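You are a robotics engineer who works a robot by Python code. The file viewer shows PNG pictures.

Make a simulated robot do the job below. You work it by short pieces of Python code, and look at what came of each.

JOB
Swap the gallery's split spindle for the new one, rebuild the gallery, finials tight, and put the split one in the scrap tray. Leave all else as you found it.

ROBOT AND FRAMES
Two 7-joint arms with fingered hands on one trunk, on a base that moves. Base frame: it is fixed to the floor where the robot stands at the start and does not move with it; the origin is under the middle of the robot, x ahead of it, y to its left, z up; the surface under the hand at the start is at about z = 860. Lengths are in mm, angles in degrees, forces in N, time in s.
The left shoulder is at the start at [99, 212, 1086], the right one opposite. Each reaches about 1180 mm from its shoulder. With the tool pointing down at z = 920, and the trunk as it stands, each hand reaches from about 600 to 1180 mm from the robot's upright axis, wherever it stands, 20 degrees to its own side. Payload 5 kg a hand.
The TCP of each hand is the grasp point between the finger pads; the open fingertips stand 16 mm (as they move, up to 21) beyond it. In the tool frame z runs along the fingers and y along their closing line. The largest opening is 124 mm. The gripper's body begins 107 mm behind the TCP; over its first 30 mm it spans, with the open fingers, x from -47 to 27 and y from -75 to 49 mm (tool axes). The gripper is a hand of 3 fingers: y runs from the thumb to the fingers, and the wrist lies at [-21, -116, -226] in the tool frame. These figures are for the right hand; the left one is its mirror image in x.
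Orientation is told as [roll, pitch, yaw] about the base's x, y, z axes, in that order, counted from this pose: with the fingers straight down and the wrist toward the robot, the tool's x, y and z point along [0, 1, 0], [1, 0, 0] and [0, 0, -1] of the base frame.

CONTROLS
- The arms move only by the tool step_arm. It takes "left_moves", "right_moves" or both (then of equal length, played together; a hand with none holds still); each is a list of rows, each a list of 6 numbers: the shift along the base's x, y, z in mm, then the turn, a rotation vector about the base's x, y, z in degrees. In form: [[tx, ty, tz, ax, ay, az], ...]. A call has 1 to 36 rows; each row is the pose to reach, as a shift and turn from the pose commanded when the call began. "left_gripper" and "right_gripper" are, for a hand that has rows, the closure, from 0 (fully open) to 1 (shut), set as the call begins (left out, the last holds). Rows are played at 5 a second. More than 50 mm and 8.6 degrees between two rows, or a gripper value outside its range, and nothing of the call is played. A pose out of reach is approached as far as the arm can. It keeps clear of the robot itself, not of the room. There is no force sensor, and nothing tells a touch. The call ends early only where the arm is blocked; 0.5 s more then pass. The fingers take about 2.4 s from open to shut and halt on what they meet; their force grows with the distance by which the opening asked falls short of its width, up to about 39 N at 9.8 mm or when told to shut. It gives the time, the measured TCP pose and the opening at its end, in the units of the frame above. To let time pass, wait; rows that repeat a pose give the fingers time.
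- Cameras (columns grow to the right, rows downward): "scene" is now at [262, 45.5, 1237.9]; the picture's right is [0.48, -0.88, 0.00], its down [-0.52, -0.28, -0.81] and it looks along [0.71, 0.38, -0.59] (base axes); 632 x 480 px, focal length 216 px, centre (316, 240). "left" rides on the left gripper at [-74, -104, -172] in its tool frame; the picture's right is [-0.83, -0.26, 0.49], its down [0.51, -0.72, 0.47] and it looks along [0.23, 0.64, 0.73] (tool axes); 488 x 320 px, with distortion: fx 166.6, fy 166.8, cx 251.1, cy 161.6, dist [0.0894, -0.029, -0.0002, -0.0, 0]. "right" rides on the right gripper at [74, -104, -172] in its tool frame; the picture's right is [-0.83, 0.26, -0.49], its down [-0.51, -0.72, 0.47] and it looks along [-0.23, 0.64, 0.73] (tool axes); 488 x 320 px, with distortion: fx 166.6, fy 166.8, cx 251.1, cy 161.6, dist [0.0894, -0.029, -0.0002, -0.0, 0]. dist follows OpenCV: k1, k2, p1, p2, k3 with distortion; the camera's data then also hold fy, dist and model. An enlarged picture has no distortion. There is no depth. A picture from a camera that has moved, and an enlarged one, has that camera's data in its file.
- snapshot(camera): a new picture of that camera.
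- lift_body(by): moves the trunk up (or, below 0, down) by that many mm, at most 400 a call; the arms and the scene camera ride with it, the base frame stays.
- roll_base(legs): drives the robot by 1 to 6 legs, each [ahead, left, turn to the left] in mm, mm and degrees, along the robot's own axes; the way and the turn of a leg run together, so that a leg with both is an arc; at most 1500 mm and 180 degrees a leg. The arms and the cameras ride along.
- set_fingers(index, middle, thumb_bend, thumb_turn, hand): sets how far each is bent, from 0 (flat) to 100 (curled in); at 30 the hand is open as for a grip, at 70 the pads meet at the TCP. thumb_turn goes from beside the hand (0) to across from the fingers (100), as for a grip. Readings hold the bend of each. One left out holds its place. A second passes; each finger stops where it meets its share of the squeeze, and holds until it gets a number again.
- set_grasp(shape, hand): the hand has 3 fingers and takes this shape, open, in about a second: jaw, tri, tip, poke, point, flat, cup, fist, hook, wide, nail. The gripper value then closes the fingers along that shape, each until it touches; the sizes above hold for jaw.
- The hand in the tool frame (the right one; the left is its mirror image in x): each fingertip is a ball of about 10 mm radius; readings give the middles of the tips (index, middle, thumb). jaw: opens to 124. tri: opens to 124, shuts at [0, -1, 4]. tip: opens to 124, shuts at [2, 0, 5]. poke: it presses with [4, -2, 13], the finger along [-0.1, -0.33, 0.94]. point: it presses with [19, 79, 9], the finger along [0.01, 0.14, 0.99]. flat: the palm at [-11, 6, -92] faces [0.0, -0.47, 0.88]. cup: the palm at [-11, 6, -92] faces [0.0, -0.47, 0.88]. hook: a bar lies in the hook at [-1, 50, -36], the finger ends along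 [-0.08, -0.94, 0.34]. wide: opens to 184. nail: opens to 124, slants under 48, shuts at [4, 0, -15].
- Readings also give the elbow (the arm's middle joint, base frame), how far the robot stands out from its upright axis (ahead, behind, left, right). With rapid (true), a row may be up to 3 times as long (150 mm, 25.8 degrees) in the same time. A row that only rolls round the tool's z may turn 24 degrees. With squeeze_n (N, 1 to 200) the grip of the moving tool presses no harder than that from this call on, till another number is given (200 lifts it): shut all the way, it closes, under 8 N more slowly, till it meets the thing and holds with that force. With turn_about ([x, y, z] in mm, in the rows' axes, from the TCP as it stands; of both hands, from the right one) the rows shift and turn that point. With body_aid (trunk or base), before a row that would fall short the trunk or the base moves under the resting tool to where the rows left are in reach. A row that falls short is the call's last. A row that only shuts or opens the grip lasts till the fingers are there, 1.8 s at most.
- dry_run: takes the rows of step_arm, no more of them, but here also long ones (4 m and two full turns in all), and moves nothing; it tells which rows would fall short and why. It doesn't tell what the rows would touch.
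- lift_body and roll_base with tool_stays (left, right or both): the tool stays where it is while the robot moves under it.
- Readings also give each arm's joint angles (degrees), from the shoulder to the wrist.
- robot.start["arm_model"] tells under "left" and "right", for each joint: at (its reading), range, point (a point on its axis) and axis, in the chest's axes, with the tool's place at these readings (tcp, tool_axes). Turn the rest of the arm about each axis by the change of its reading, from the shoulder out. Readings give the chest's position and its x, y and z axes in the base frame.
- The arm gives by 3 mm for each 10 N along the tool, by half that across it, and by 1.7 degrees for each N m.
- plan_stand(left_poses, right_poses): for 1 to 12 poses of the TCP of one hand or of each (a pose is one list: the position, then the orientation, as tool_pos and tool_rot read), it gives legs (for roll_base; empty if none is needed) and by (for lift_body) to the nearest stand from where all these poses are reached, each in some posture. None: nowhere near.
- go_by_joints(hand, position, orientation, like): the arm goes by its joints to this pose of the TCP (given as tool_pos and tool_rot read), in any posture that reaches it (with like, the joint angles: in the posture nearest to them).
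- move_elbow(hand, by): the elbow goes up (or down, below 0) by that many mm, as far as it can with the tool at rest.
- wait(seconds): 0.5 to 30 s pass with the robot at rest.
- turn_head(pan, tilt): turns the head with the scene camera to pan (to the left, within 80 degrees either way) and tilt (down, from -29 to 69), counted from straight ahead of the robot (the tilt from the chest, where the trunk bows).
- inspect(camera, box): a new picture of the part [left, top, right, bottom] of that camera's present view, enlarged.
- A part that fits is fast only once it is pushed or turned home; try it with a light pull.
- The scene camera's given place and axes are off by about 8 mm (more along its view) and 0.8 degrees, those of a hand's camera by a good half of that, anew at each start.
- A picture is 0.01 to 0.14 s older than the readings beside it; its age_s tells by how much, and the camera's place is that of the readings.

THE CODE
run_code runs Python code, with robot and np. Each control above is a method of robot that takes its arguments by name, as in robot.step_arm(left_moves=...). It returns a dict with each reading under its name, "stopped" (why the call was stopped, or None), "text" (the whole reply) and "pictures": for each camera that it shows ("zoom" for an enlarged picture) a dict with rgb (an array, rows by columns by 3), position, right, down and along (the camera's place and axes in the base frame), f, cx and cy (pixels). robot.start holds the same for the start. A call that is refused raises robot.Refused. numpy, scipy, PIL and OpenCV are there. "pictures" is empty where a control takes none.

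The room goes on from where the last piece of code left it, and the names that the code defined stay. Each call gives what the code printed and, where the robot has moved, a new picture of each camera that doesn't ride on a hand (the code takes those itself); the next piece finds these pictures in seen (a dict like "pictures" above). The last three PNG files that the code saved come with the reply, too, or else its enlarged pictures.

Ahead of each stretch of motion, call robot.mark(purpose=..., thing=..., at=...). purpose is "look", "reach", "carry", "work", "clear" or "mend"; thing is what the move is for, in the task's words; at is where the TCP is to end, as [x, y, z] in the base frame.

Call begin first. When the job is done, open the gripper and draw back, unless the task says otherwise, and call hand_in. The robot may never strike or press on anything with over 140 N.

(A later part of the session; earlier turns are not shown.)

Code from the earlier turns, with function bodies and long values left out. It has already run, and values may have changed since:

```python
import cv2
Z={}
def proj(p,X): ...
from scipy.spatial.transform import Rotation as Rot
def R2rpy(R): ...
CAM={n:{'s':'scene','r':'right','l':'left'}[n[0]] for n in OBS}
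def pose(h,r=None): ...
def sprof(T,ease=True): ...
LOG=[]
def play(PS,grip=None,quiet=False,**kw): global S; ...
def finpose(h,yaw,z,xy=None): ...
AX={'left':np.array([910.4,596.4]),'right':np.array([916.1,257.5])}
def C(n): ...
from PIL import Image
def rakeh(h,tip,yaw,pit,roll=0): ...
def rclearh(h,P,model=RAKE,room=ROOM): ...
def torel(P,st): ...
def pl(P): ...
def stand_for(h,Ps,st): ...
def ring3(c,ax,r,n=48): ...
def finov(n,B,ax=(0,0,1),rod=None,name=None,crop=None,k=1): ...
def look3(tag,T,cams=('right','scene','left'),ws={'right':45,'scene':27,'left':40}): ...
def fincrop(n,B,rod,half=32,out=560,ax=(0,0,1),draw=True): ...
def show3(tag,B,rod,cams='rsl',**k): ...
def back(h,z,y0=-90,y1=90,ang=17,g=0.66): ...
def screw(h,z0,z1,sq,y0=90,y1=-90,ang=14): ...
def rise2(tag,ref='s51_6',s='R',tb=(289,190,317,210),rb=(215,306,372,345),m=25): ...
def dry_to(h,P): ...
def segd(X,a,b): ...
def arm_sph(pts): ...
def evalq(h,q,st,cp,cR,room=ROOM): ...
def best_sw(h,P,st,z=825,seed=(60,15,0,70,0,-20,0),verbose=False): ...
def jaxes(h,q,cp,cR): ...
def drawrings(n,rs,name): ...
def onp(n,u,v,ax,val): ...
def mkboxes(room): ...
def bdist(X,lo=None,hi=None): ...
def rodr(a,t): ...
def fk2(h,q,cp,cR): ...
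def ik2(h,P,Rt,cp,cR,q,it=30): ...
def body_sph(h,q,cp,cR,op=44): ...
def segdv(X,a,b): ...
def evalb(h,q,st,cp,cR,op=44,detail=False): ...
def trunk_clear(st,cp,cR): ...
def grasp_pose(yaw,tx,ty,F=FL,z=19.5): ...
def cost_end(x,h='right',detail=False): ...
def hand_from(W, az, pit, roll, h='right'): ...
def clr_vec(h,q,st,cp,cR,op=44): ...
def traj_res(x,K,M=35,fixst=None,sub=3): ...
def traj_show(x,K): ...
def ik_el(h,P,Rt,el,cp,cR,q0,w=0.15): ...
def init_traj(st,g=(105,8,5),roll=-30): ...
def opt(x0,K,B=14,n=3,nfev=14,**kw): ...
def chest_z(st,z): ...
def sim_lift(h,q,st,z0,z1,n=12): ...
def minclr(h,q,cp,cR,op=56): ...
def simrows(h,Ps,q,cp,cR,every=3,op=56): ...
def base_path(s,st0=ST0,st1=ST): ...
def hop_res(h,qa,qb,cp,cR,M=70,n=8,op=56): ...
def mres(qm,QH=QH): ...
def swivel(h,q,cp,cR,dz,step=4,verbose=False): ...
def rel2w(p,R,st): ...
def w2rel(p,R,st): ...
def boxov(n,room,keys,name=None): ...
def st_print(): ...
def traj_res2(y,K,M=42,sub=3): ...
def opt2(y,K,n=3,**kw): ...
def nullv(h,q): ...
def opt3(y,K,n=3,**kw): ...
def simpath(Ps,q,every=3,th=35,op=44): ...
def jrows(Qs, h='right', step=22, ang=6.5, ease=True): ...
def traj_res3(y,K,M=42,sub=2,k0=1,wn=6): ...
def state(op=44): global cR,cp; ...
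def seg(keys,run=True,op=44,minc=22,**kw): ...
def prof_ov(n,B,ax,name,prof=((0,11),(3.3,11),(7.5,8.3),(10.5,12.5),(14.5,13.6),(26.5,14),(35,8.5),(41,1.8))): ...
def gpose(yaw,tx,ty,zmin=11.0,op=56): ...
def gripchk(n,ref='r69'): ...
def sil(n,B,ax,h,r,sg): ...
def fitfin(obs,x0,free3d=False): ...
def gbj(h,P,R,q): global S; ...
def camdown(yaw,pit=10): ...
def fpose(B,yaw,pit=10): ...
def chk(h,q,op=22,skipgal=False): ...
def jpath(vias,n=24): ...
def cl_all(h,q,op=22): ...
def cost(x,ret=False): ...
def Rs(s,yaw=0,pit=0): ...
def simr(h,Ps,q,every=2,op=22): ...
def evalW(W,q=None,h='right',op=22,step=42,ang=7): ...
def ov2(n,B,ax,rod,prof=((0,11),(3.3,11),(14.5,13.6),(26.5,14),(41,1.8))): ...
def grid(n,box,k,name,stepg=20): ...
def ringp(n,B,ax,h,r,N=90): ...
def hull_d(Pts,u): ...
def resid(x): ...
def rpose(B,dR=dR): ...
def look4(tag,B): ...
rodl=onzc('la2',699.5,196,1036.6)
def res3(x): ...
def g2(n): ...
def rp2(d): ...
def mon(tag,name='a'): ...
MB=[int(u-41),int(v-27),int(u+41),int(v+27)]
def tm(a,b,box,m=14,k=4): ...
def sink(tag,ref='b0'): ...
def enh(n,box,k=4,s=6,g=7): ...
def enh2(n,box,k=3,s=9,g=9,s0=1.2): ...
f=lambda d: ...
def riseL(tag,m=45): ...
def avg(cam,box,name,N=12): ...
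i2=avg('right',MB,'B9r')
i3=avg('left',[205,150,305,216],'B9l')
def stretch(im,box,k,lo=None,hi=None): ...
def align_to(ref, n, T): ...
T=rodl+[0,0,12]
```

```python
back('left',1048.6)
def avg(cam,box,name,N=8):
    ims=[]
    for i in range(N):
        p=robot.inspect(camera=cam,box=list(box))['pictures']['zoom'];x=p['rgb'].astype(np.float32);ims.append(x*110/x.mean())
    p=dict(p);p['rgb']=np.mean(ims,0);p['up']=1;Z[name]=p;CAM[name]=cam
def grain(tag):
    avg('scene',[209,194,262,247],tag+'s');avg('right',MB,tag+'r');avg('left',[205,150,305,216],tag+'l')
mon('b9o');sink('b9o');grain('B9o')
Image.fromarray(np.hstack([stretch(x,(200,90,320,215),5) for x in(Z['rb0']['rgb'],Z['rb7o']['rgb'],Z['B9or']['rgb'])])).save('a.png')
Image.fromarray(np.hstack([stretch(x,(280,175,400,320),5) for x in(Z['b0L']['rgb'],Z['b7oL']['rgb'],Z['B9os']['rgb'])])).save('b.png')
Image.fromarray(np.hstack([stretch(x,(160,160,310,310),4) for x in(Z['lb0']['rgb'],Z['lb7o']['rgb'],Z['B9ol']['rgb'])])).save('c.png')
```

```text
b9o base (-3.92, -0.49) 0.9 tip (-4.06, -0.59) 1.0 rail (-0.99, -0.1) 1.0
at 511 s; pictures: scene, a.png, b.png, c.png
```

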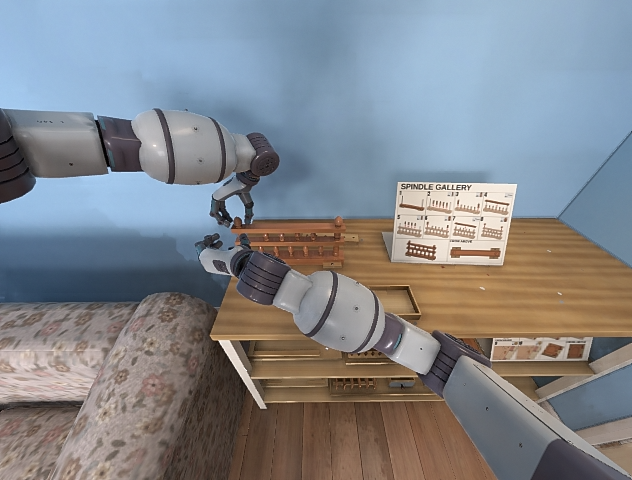

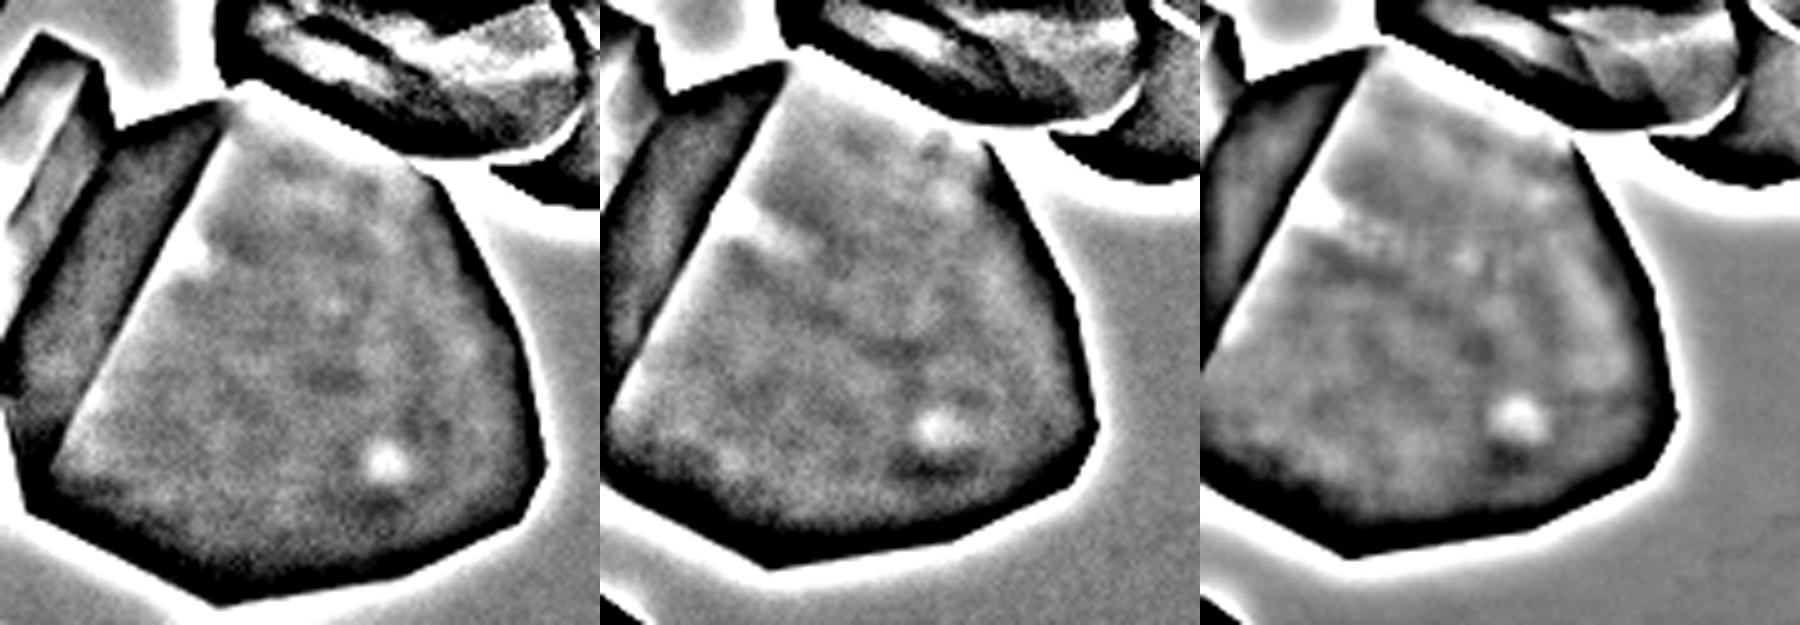

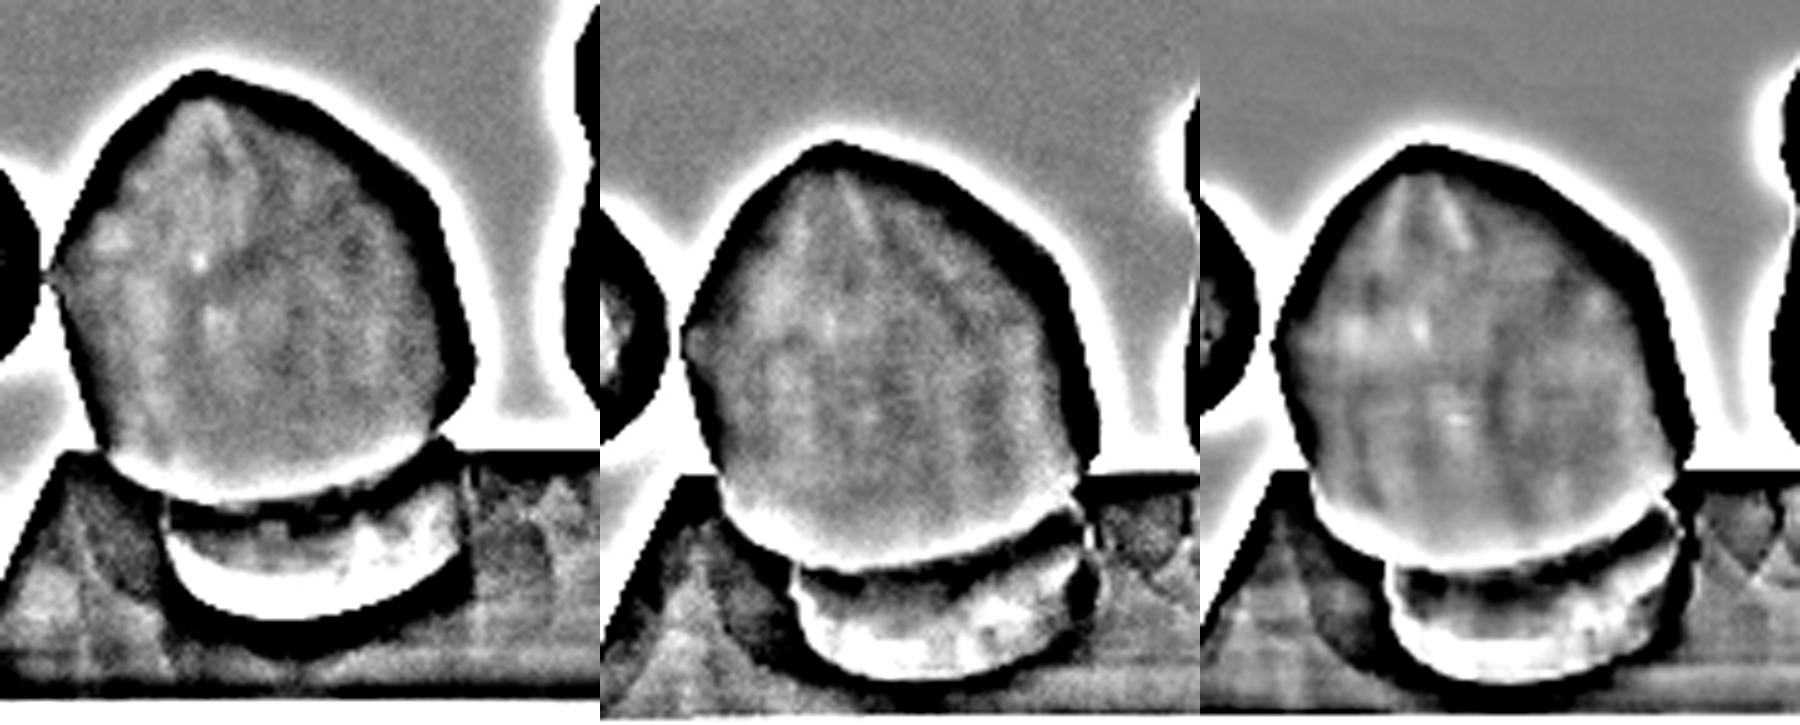

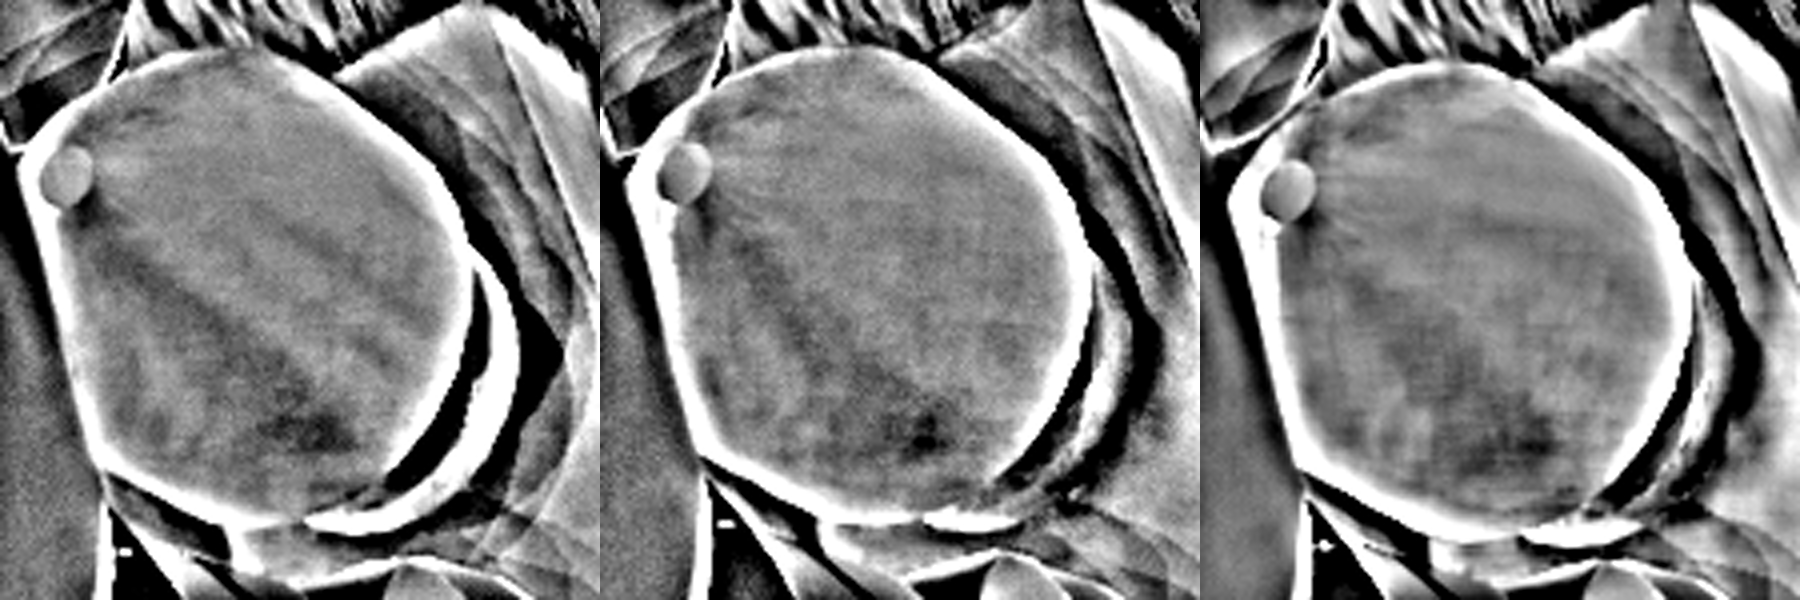

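```python
screw('left',1048.6,1048.5,39,y0=90,y1=50,ang=10)
mon('b10');sink('b10');grain('B10')
Image.fromarray(np.hstack([stretch(x,(280,175,400,320),5) for x in(Z['B9os']['rgb'],Z['B10s']['rgb'])])).save('b.png')
Image.fromarray(np.hstack([stretch(x,(160,160,310,310),5) for x in(Z['B9ol']['rgb'],Z['B10l']['rgb'])])).save('c.png')
```

```text
t513.8 left [ 911.5  594.9 1048.2] [0.3, -0.1, 50.0] err [ 0.31  0.32 -0.3 ] [0.27 0.17 0.  ] open 16.4 [[-7.7, 17.2, 3.9], [16.1, 15.0, 3.8], [-4.1, -19.8, 2.4]] q [-50.5, 138.4, 62.1, 99.8, 65.0, -84.0, 110.7]
b10 base (-4.02, -0.53) 0.9 tip (1.56, -1.81) 0.52 rail (-0.24, 0.04) 1.0
at 514 s; pictures: scene, a.png, b.png, c.png
```

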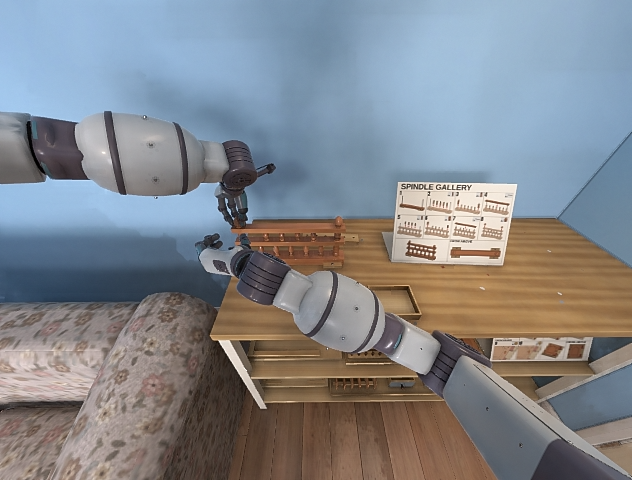

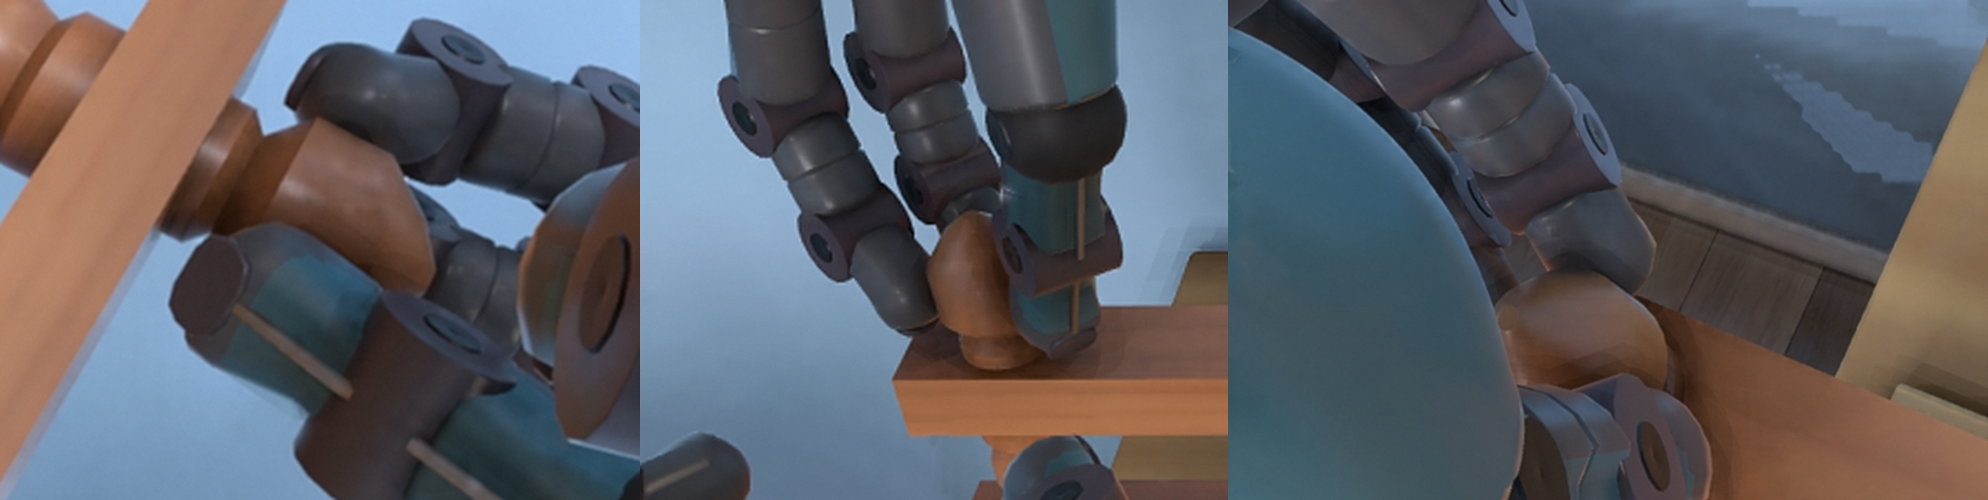

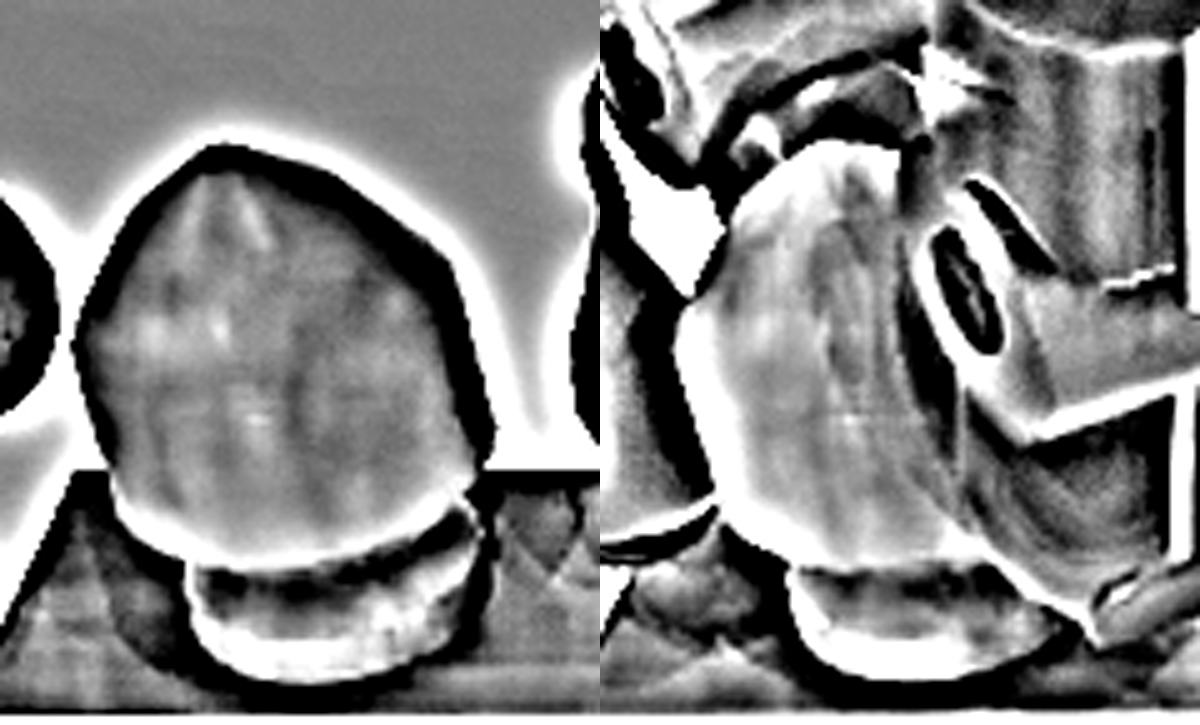

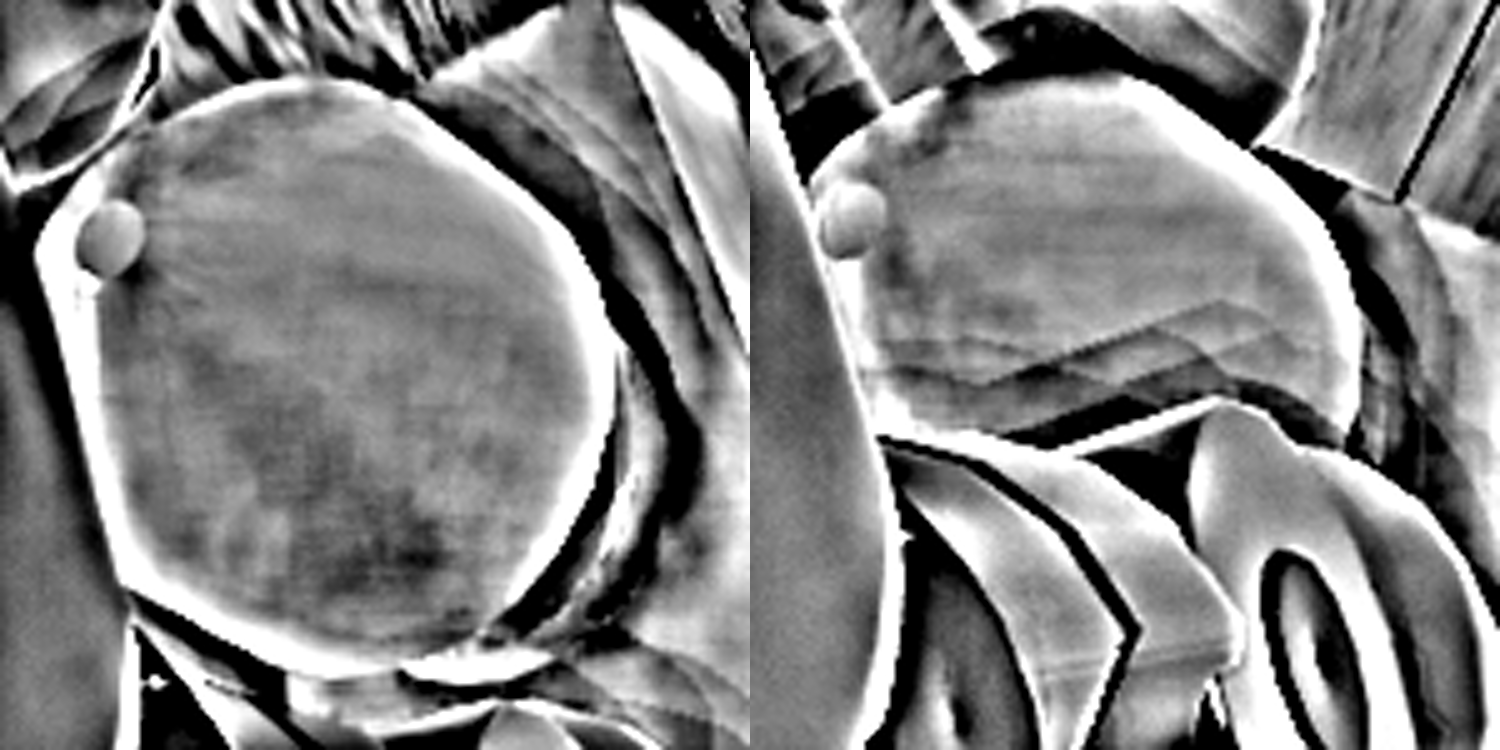

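```python
PH=np.array([(10.5,12.5),(14.5,13.6),(26.5,14),(35,8.5),(41,1.8)])
def unwrap(n,B,tip,th=None,hs=np.arange(15,39,.25)):
    q=dict(C(n));q['up']=1;off=np.array(tip,float)-proj(q,np.array(B)+[0,0,41])
    th=np.arange(0,360,1.) if th is None else th
    TH,H=np.meshgrid(np.radians(th),hs);r=np.interp(H,PH[:,0],PH[:,1]);dr=(np.interp(H+.3,PH[:,0],PH[:,1])-np.interp(H-.3,PH[:,0],PH[:,1]))/.6
    X=np.stack([B[0]+r*np.cos(TH),B[1]+r*np.sin(TH),B[2]+H],-1);N=np.stack([np.cos(TH),np.sin(TH),-dr],-1);N/=np.linalg.norm(N,axis=-1,keepdims=True)
    V=q['position']-X;V/=np.linalg.norm(V,axis=-1,keepdims=True);vis=(N*V).sum(-1)>.3
    uv=(proj(q,X)+off).astype(np.float32);im=cv2.remap(Z[n]['rgb'].astype(np.float32),uv[...,0],uv[...,1],cv2.INTER_CUBIC)
    m=(vis&(im[...,0]>im[...,2]*1.15)).astype(np.float32);m=cv2.erode(m,np.ones((3,5)))
    y=np.log(np.maximum(im[...,0],1));g=lambda sx,sy:cv2.GaussianBlur(y*m,(0,0),sigmaX=sx,sigmaY=sy)/np.maximum(cv2.GaussianBlur(m,(0,0),sigmaX=sx,sigmaY=sy),1e-3)
    return (2*g(1.2,4)-2*g(5,4)+0)*m/2,m
def showU(Us,name,gain=35):
    rows=[np.where(m>0,np.clip(128+u*128*gain,0,255),60).astype(np.uint8)[::-1] for u,m in Us]
    im=cv2.resize(np.vstack([np.vstack([r,np.zeros((2,r.shape[1]),np.uint8)]) for r in rows]),None,fx=5,fy=2,interpolation=cv2.INTER_CUBIC)
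    for a in range(0,360,20): cv2.putText(im,str(a),(a*5,12),0,.4,255,1)
    Image.fromarray(im).save(name+'.png')
BL=np.r_[rodl[:2],1024.5]
U={}
U['B9ol']=unwrap('B9ol',BL,(160+110/5,160+240/5));U['B10l']=unwrap('B10l',BL,(160+101/5,160+220/5))
U['lb0']=unwrap('lb0',BL+[0,0,4.2],(160+66/4,160+178/4));U['lb7o']=unwrap('lb7o',BL,(160+87/4,160+174/4))
U['la6']=unwrap('la6',BL+[0,0,4.2],(195+222/4,105+247/4))
showU([U[k] for k in('la6','lb0','lb7o','B9ol','B10l')],'a')
```

```text
at 514 s; pictures: a.png
```

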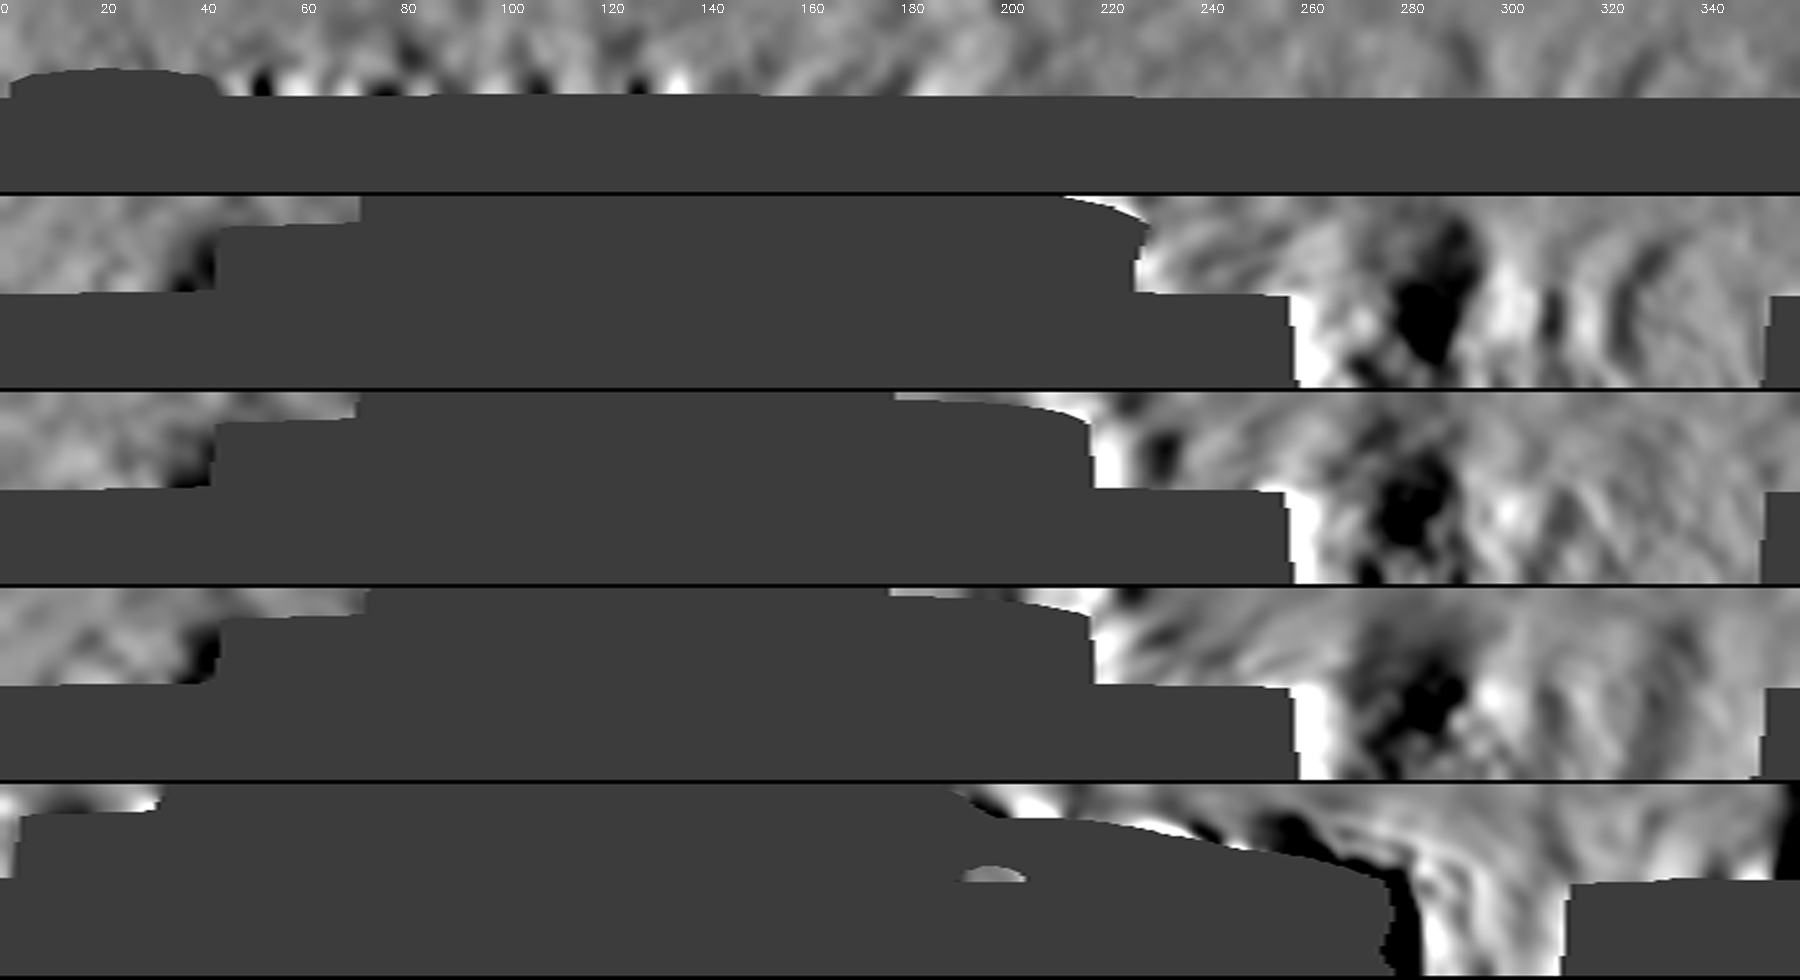

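```python
def comp(t):
    rl=tm('rb0','r'+t,(170,8,238,52),k=8);sp=tm('rb0','r'+t,(50,15,135,55),k=8,m=6);sp2=tm('rb0','r'+t,(8,60,80,115),k=8,m=6);bs=tm('rb8','r'+t,(192,86,222,112),k=8);s8=tm('rb8','r'+t,(50,15,135,55),k=8,m=6);mid=tm('rb0','r'+t,(4,4,50,28),k=8,m=4)
    print(t,'rail',f(rl[0]),'rail-sp',f(rl[0]-sp[0]),f(rl[0]-sp2[0]),'fin-sp vs b8',f(bs[0]-s8[0]),bs[1],'sp-mid',f(sp[0]-mid[0]),mid[1])
for t in('b5','b6','b7','b7o','b8','b9','b9o','b10'): comp(t)
Image.fromarray(np.hstack([cv2.resize(Z[n]['rgb'][20:170,100:260],None,fx=4,fy=4,interpolation=cv2.INTER_CUBIC) for n in('rb0','rb7o','rb9o')])).save('a.png')
```

```text
b5 rail [-0.03  0.1 ] rail-sp [-0.02  0.14] [0.   0.17] fin-sp vs b8 [1.52 0.21] 0.98 sp-mid [-0.03  0.02] 0.99
b6 rail [-0.12 -0.07] rail-sp [-0.15  0.12] [-0.2   0.19] fin-sp vs b8 [0.87 0.2 ] 0.99 sp-mid [-0.09  0.  ] 0.99
b7 rail [-0.12  0.44] rail-sp [-0.02  0.22] [-0.03  0.27] fin-sp vs b8 [0.29 0.24] 1.0 sp-mid [-0.05  0.07] 0.98
b7o rail [ 0.46 -0.45] rail-sp [-0.12  0.27] [-0.12  0.36] fin-sp vs b8 [0.22 0.19] 1.0 sp-mid [-0.07  0.03] 0.98
b8 rail [-0.1   0.22] rail-sp [-0.3   0.41] [-0.37  0.44] fin-sp vs b8 [0. 0.] 1.0 sp-mid [-0.08  0.09] 0.98
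b9 rail [-0.26  0.09] rail-sp [-0.41  0.38] [-0.48  0.41] fin-sp vs b8 [-0.07 -0.05] 1.0 sp-mid [-0.09  0.  ] 0.98
b9o rail [-1.01 -0.13] rail-sp [-0.53  0.39] [-0.49  0.46] fin-sp vs b8 [-0.2  -0.07] 1.0 sp-mid [-0.05 -0.02] 0.99
b10 rail [-0.24  0.04] rail-sp [-0.41  0.38] [-0.48  0.41] fin-sp vs b8 [-0.1  -0.03] 1.0 sp-mid [-0.12  0.02] 0.99
at 514 s; pictures: a.png
```

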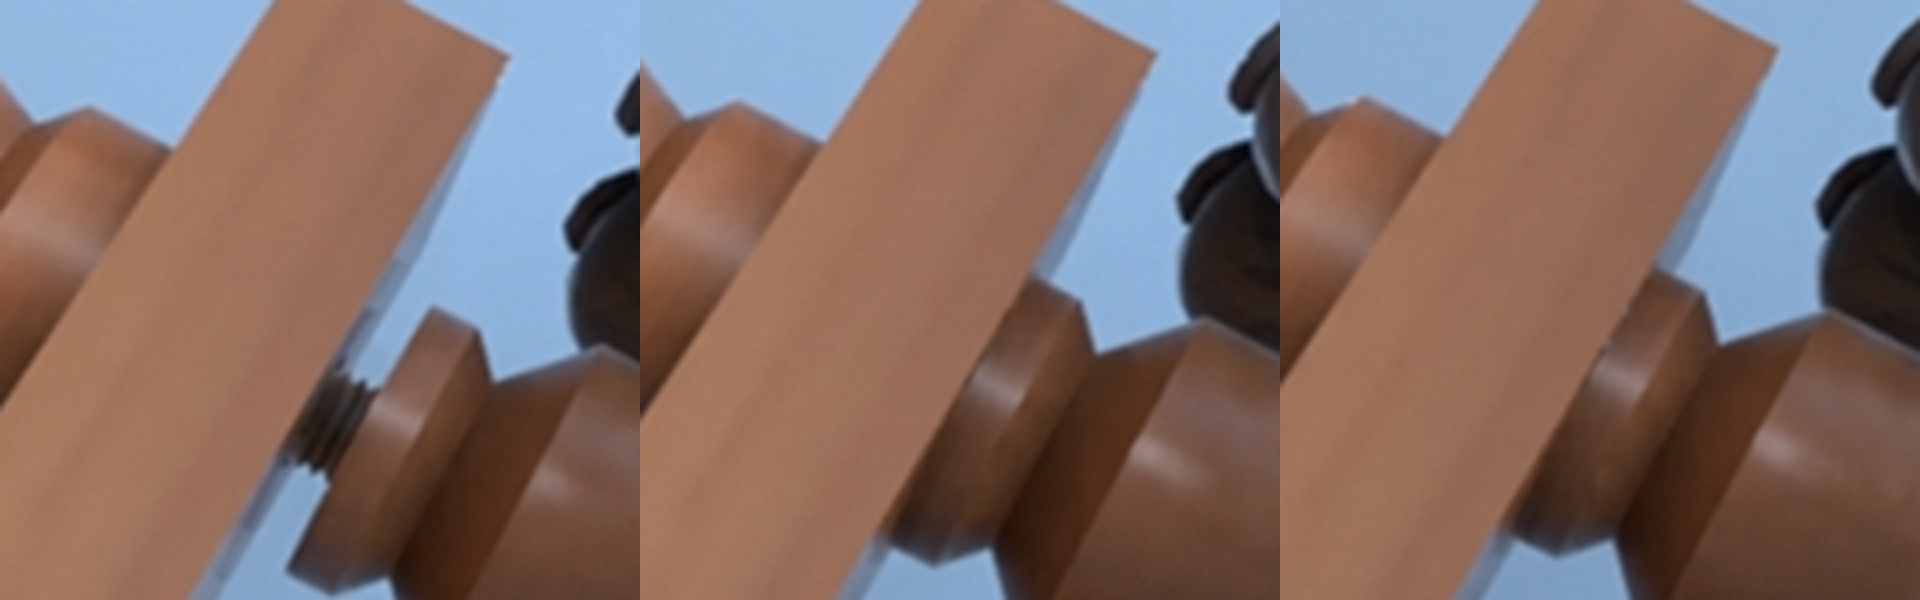

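```python
def rawcrop(n,box,k): 
    x=Z[n]['rgb'][box[1]:box[3],box[0]:box[2]].astype(np.float32);x=x*110/Z[n]['rgb'].mean();return cv2.resize(np.clip(x*1.5,0,255).astype(np.uint8),None,fx=k,fy=k,interpolation=cv2.INTER_CUBIC)
# offsets of the finial between pictures from the flange
print(tm('B9os','B10s',(315,290,365,312),k=4),tm('B9or','B10r',(192,86,222,112),k=4),tm('B9os','b8L',(315,290,365,312),k=4) if False else '')
d_s=tm('B9os','B10s',(315,290,365,312),k=4)[0];d_r=tm('B9or','B10r',(192,86,222,112),k=4)[0]
ts=np.array([280+222/5,175+153/5]);tr=np.array([200+462/5,90+445/5])
U['B9os']=unwrap('B9os',BL,ts);U['B10s']=unwrap('B10s',BL,ts+d_s);U['B9or']=unwrap('B9or',BL,tr);U['B10r']=unwrap('B10r',BL,tr+d_r)
def showU2(Us,name,a0,a1,gain=22):
    rows=[np.where(m>0,np.clip(128+u*128*gain,0,255),60).astype(np.uint8)[::-1,a0:a1] for u,m in Us]
    im=cv2.resize(np.vstack([np.vstack([r,np.zeros((2,r.shape[1]),np.uint8)]) for r in rows]),None,fx=8,fy=2.5,interpolation=cv2.INTER_CUBIC)
    for a in range(a0,a1,10): cv2.putText(im,str(a),((a-a0)*8,12),0,.4,255,1)
    Image.fromarray(im).save(name+'.png')
showU2([U[k] for k in('B9os','B10s','B9or','B10r')],'a',120,300)
```

```text
(array([-0.5,  0. ]), 0.76) (array([1.5 , 1.75]), 0.98)
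at 514 s; pictures: a.png
```

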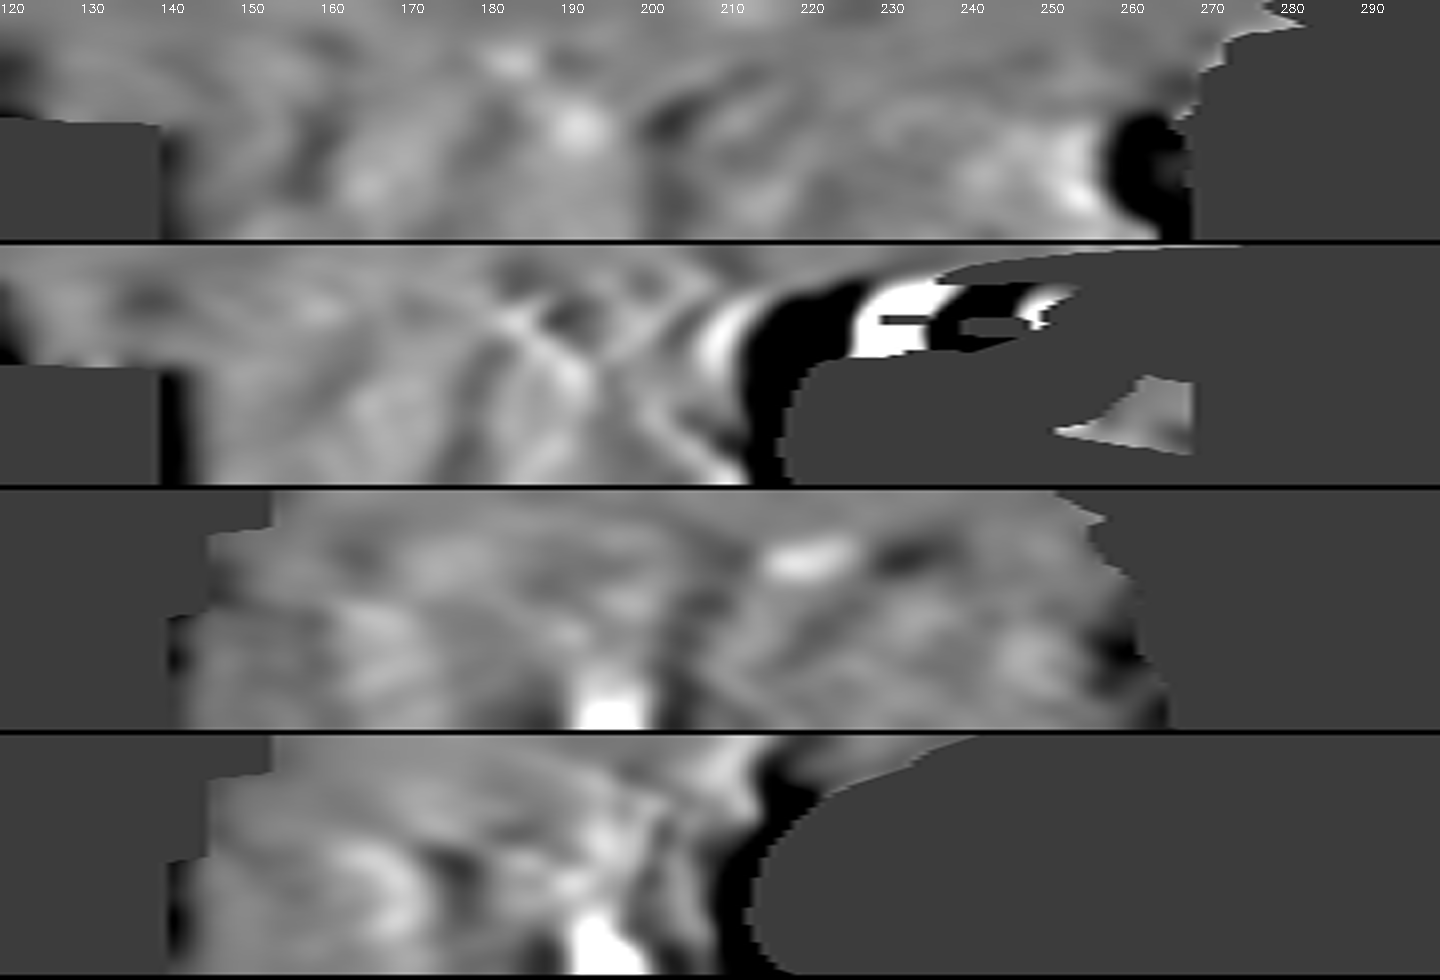

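```python
ss=sprof(50/10)
play({'left':[finpose('left',50-50*s_,1048.5,AX['left']) for s_ in ss]})
mon('b11');comp('b11');grain('B11')
Image.fromarray(np.hstack([stretch(x,(160,160,310,310),4) for x in(Z['B9ol']['rgb'],Z['B10l']['rgb'],Z['B11l']['rgb'])])).save('c.png')
```

```text
t515.8 left [ 911.   594.7 1047.4] [-0.2, -0.1, 0.3] err [ 1.4  0.3 -1.1] [-0.2 -0.1  0.3] open 16.4 [[-7.7, 17.2, 3.9], [16.1, 15.0, 3.8], [-4.1, -19.8, 2.4]] q [-49.9, 127.3, 61.7, 103.7, 64.4, -52.8, 63.0]
b11 rail [-0.58 -0.3 ] rail-sp [-0.49  0.38] [-0.54  0.45] fin-sp vs b8 [-2.15 -0.96] 0.84 sp-mid [-0.12  0.02] 0.98
at 516 s; pictures: scene, a.png, c.png
```

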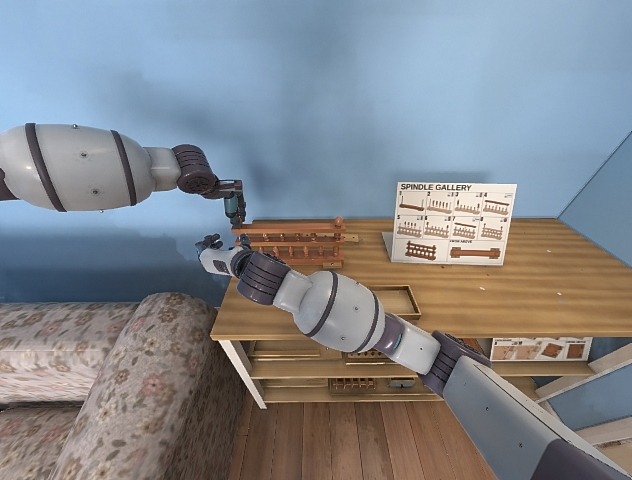

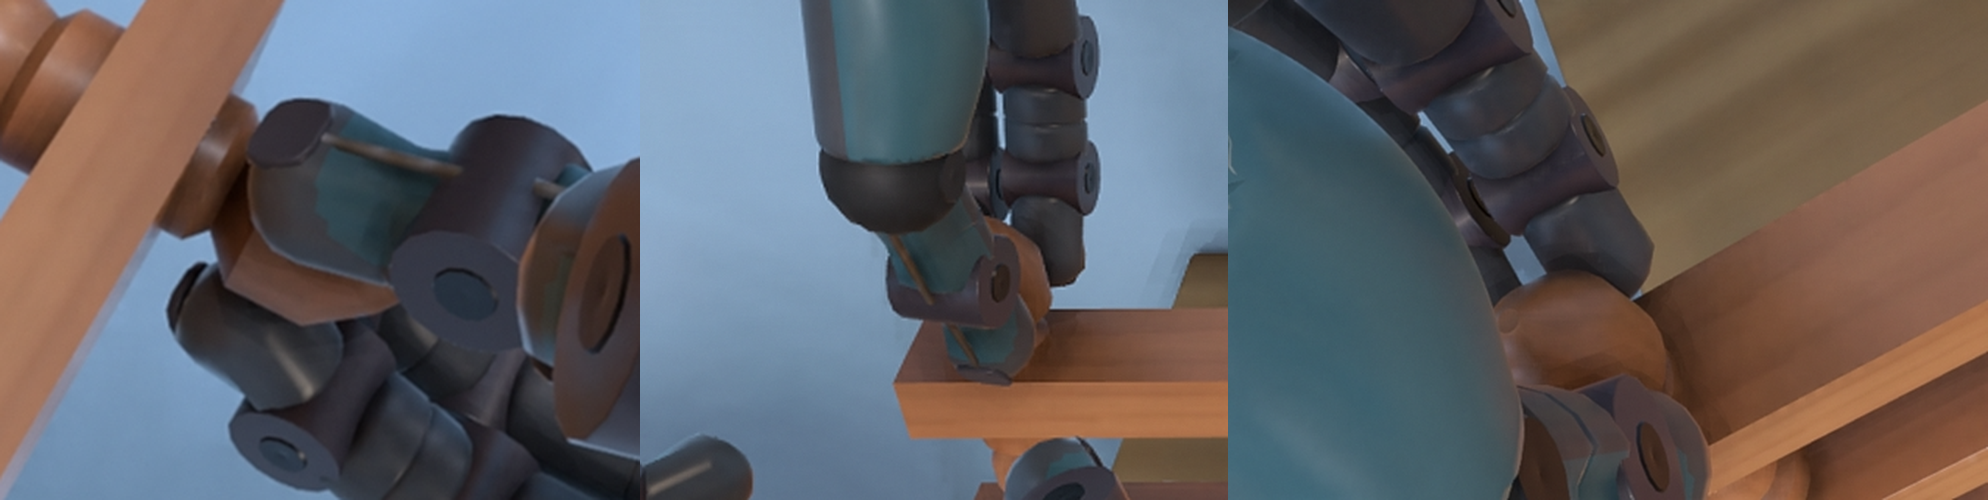

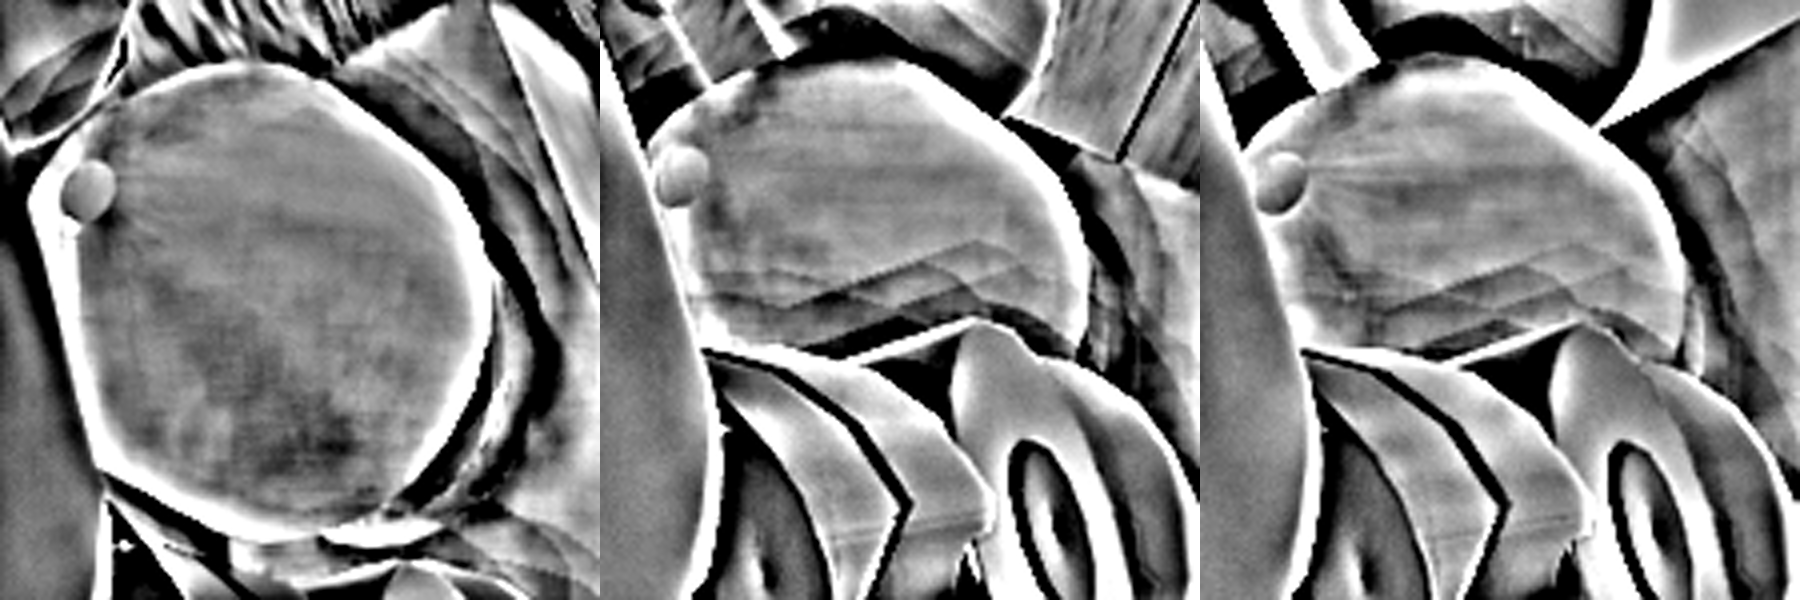

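```python
for c,r in LOG:
    if r['time_s']>50: break
    for h,(P,R) in c.items():
        if h=='left':
            p,Rm=pose(h,r);e=R.T@(p-P)
            print(r['time_s'],h,'yaw',round(R2rpy(R)[2]),P.round(1),'err',e.round(1),'rot',np.degrees(Rot.from_matrix(Rm@R.T).as_rotvec()).round(1),'op',r[h+'_opening'],r[h+'_fingertips'])
print([k for k in Z][:90])
```

```text
12.2 left yaw -90 [ 911.8  597.4 1105. ] err [-0.1  0.5  0.5] rot [-0.1  0.1 -0.2] op 59.1 [[-8.7, 38.3, 5.0], [16.0, 39.2, 4.3], [0.8, -40.5, 3.7]]
14.4 left yaw -90 [ 906.6  596.8 1047. ] err [-0.   0.2  0.4] rot [-0.1  0.  -0.2] op 59.1 [[-8.7, 38.3, 5.0], [16.0, 39.2, 4.3], [0.8, -40.5, 3.7]]
15.8 left yaw -90 [ 906.6  596.4 1049. ] err [-0.8  0.2  0.2] rot [-0.1  0.  -0.2] op 27.7 [[-8.2, 20.3, 5.1], [14.7, 20.4, 4.9], [0.4, -27.2, 3.5]]
19.3 left yaw 0 [ 909.9  592.4 1049.5] err [0.1 1.2 1.2] rot [-0.1 -0.2  0.1] op 18.5 [[-8.9, 16.4, 5.2], [16.1, 15.2, 3.5], [0.0, -21.0, 3.1]]
22.4 left yaw 90 [ 914.4  595.9 1050.2] err [-0.5  0.3  1.9] rot [0.1 0.1 0.1] op 16.7 [[-8.4, 15.3, 5.0], [15.8, 15.6, 5.2], [0.0, -21.0, 3.1]]
27.9 left yaw -90 [ 906.4  596.9 1049.5] err [-0.3  0.3  0.3] rot [-0.1  0.1  0.1] op 50.0 [[-7.7, 34.1, 4.2], [14.9, 35.0, 4.9], [-0.4, -36.4, 2.9]]
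30.1 left yaw -90 [ 906.4  596.9 1049.5] err [-1.8  1.7  1.7] rot [-0.1  0.1  0.1] op 19.1 [[-8.5, 16.1, 5.2], [16.1, 18.2, 5.5], [0.8, -21.0, 2.8]]
35.2 left yaw 90 [ 914.4  595.9 1051. ] err [-0.2  1.2 -0.3] rot [-0.  -0.1  0. ] op 17.6 [[-8.1, 13.7, 5.0], [16.1, 18.2, 5.5], [0.8, -21.0, 2.8]]
36.2 left yaw 90 [ 914.4  595.9 1054. ] err [-0.1  1.6  2.3] rot [ 0.1 -0.  -0.1] op 17.6 [[-7.8, 14.4, 5.4], [16.4, 17.5, 5.2], [-1.0, -21.2, 3.3]]
41.8 left yaw -90 [ 906.4  596.9 1050.5] err [0.1 0.2 0.7] rot [-0.   0.1 -0. ] op 49.2 [[-8.0, 34.2, 5.0], [16.0, 35.4, 4.3], [-0.1, -35.6, 3.6]]
44.0 left yaw -90 [ 906.4  596.9 1050.5] err [-0.1  0.6 -0.2] rot [-0.   0.1 -0. ] op 18.2 [[-8.5, 16.2, 4.6], [16.8, 18.2, 3.4], [0.3, -20.6, 2.9]]
47.8 left yaw 90 [ 914.4  595.9 1054. ] err [-1.   0.7 -0.9] rot [ 0.3 -0.1 -0.1] op 15.6 [[-8.6, 12.9, 4.1], [15.9, 17.6, 5.4], [-3.1, -20.3, 2.3]]
['s0L', 's0R', 'r0', 'l0', 'r0b', 'sheet2', 'S0', 'lh', 'rh', 'sofa', 's1L', 's1R', 'l1', 'r1', 's2', 'l2', 'r2', 'r2b', 's3L', 's3R', 's4L', 's4R', 'l4', 's4L2', 's5aL', 's5aR', 's5bL', 's5bR', 'l5', 'r5', 's6L', 's6R', 'l6', 'r6', 's7L', 's7R', 'l7', 'r7', 's8L', 's8R', 's9L', 's9R', 's10L', 's10R', 's11_3L', 's11_3R', 's12L', 's12R', 's13_4L', 's13_4R', 's13_5L', 's13_5R', 's13_6L', 's13_6R', 's13_7L', 's13_7R', 's13_8L', 's13_8R', 's13_9L', 's13_9R', 'm1', 'm2', 'm3', 'm4', 'm5', 's14aL', 's14aR', 's14L', 's14R', 'm6', 'l15', 'l15b', 's15', 's15b', 'r16a', 's16L', 's16R', 'r16', 'r17', 's17L', 's17R', 'r18a', 'r18', 's18', 'r19a', 'r19b', 'l20', 'r20', 's20', 'l21a']
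at 516 s; pictures: none, as the robot has not moved
```

```python
q=robot.snapshot(camera='right')['pictures']['right'];Image.fromarray(q['rgb']).resize((1464,960),Image.LANCZOS).save('a.png')
look3('g1',[905,596,955],cams=('right',),ws={'right':48})
look3('g2',[905,596,895],cams=('right',),ws={'right':48})
Image.fromarray(np.hstack([Z['rg1']['rgb'],Z['rg2']['rgb']])).resize((1952,642),Image.LANCZOS).save('b.png')
```

```text
at 516 s; pictures: a.png, b.png
```

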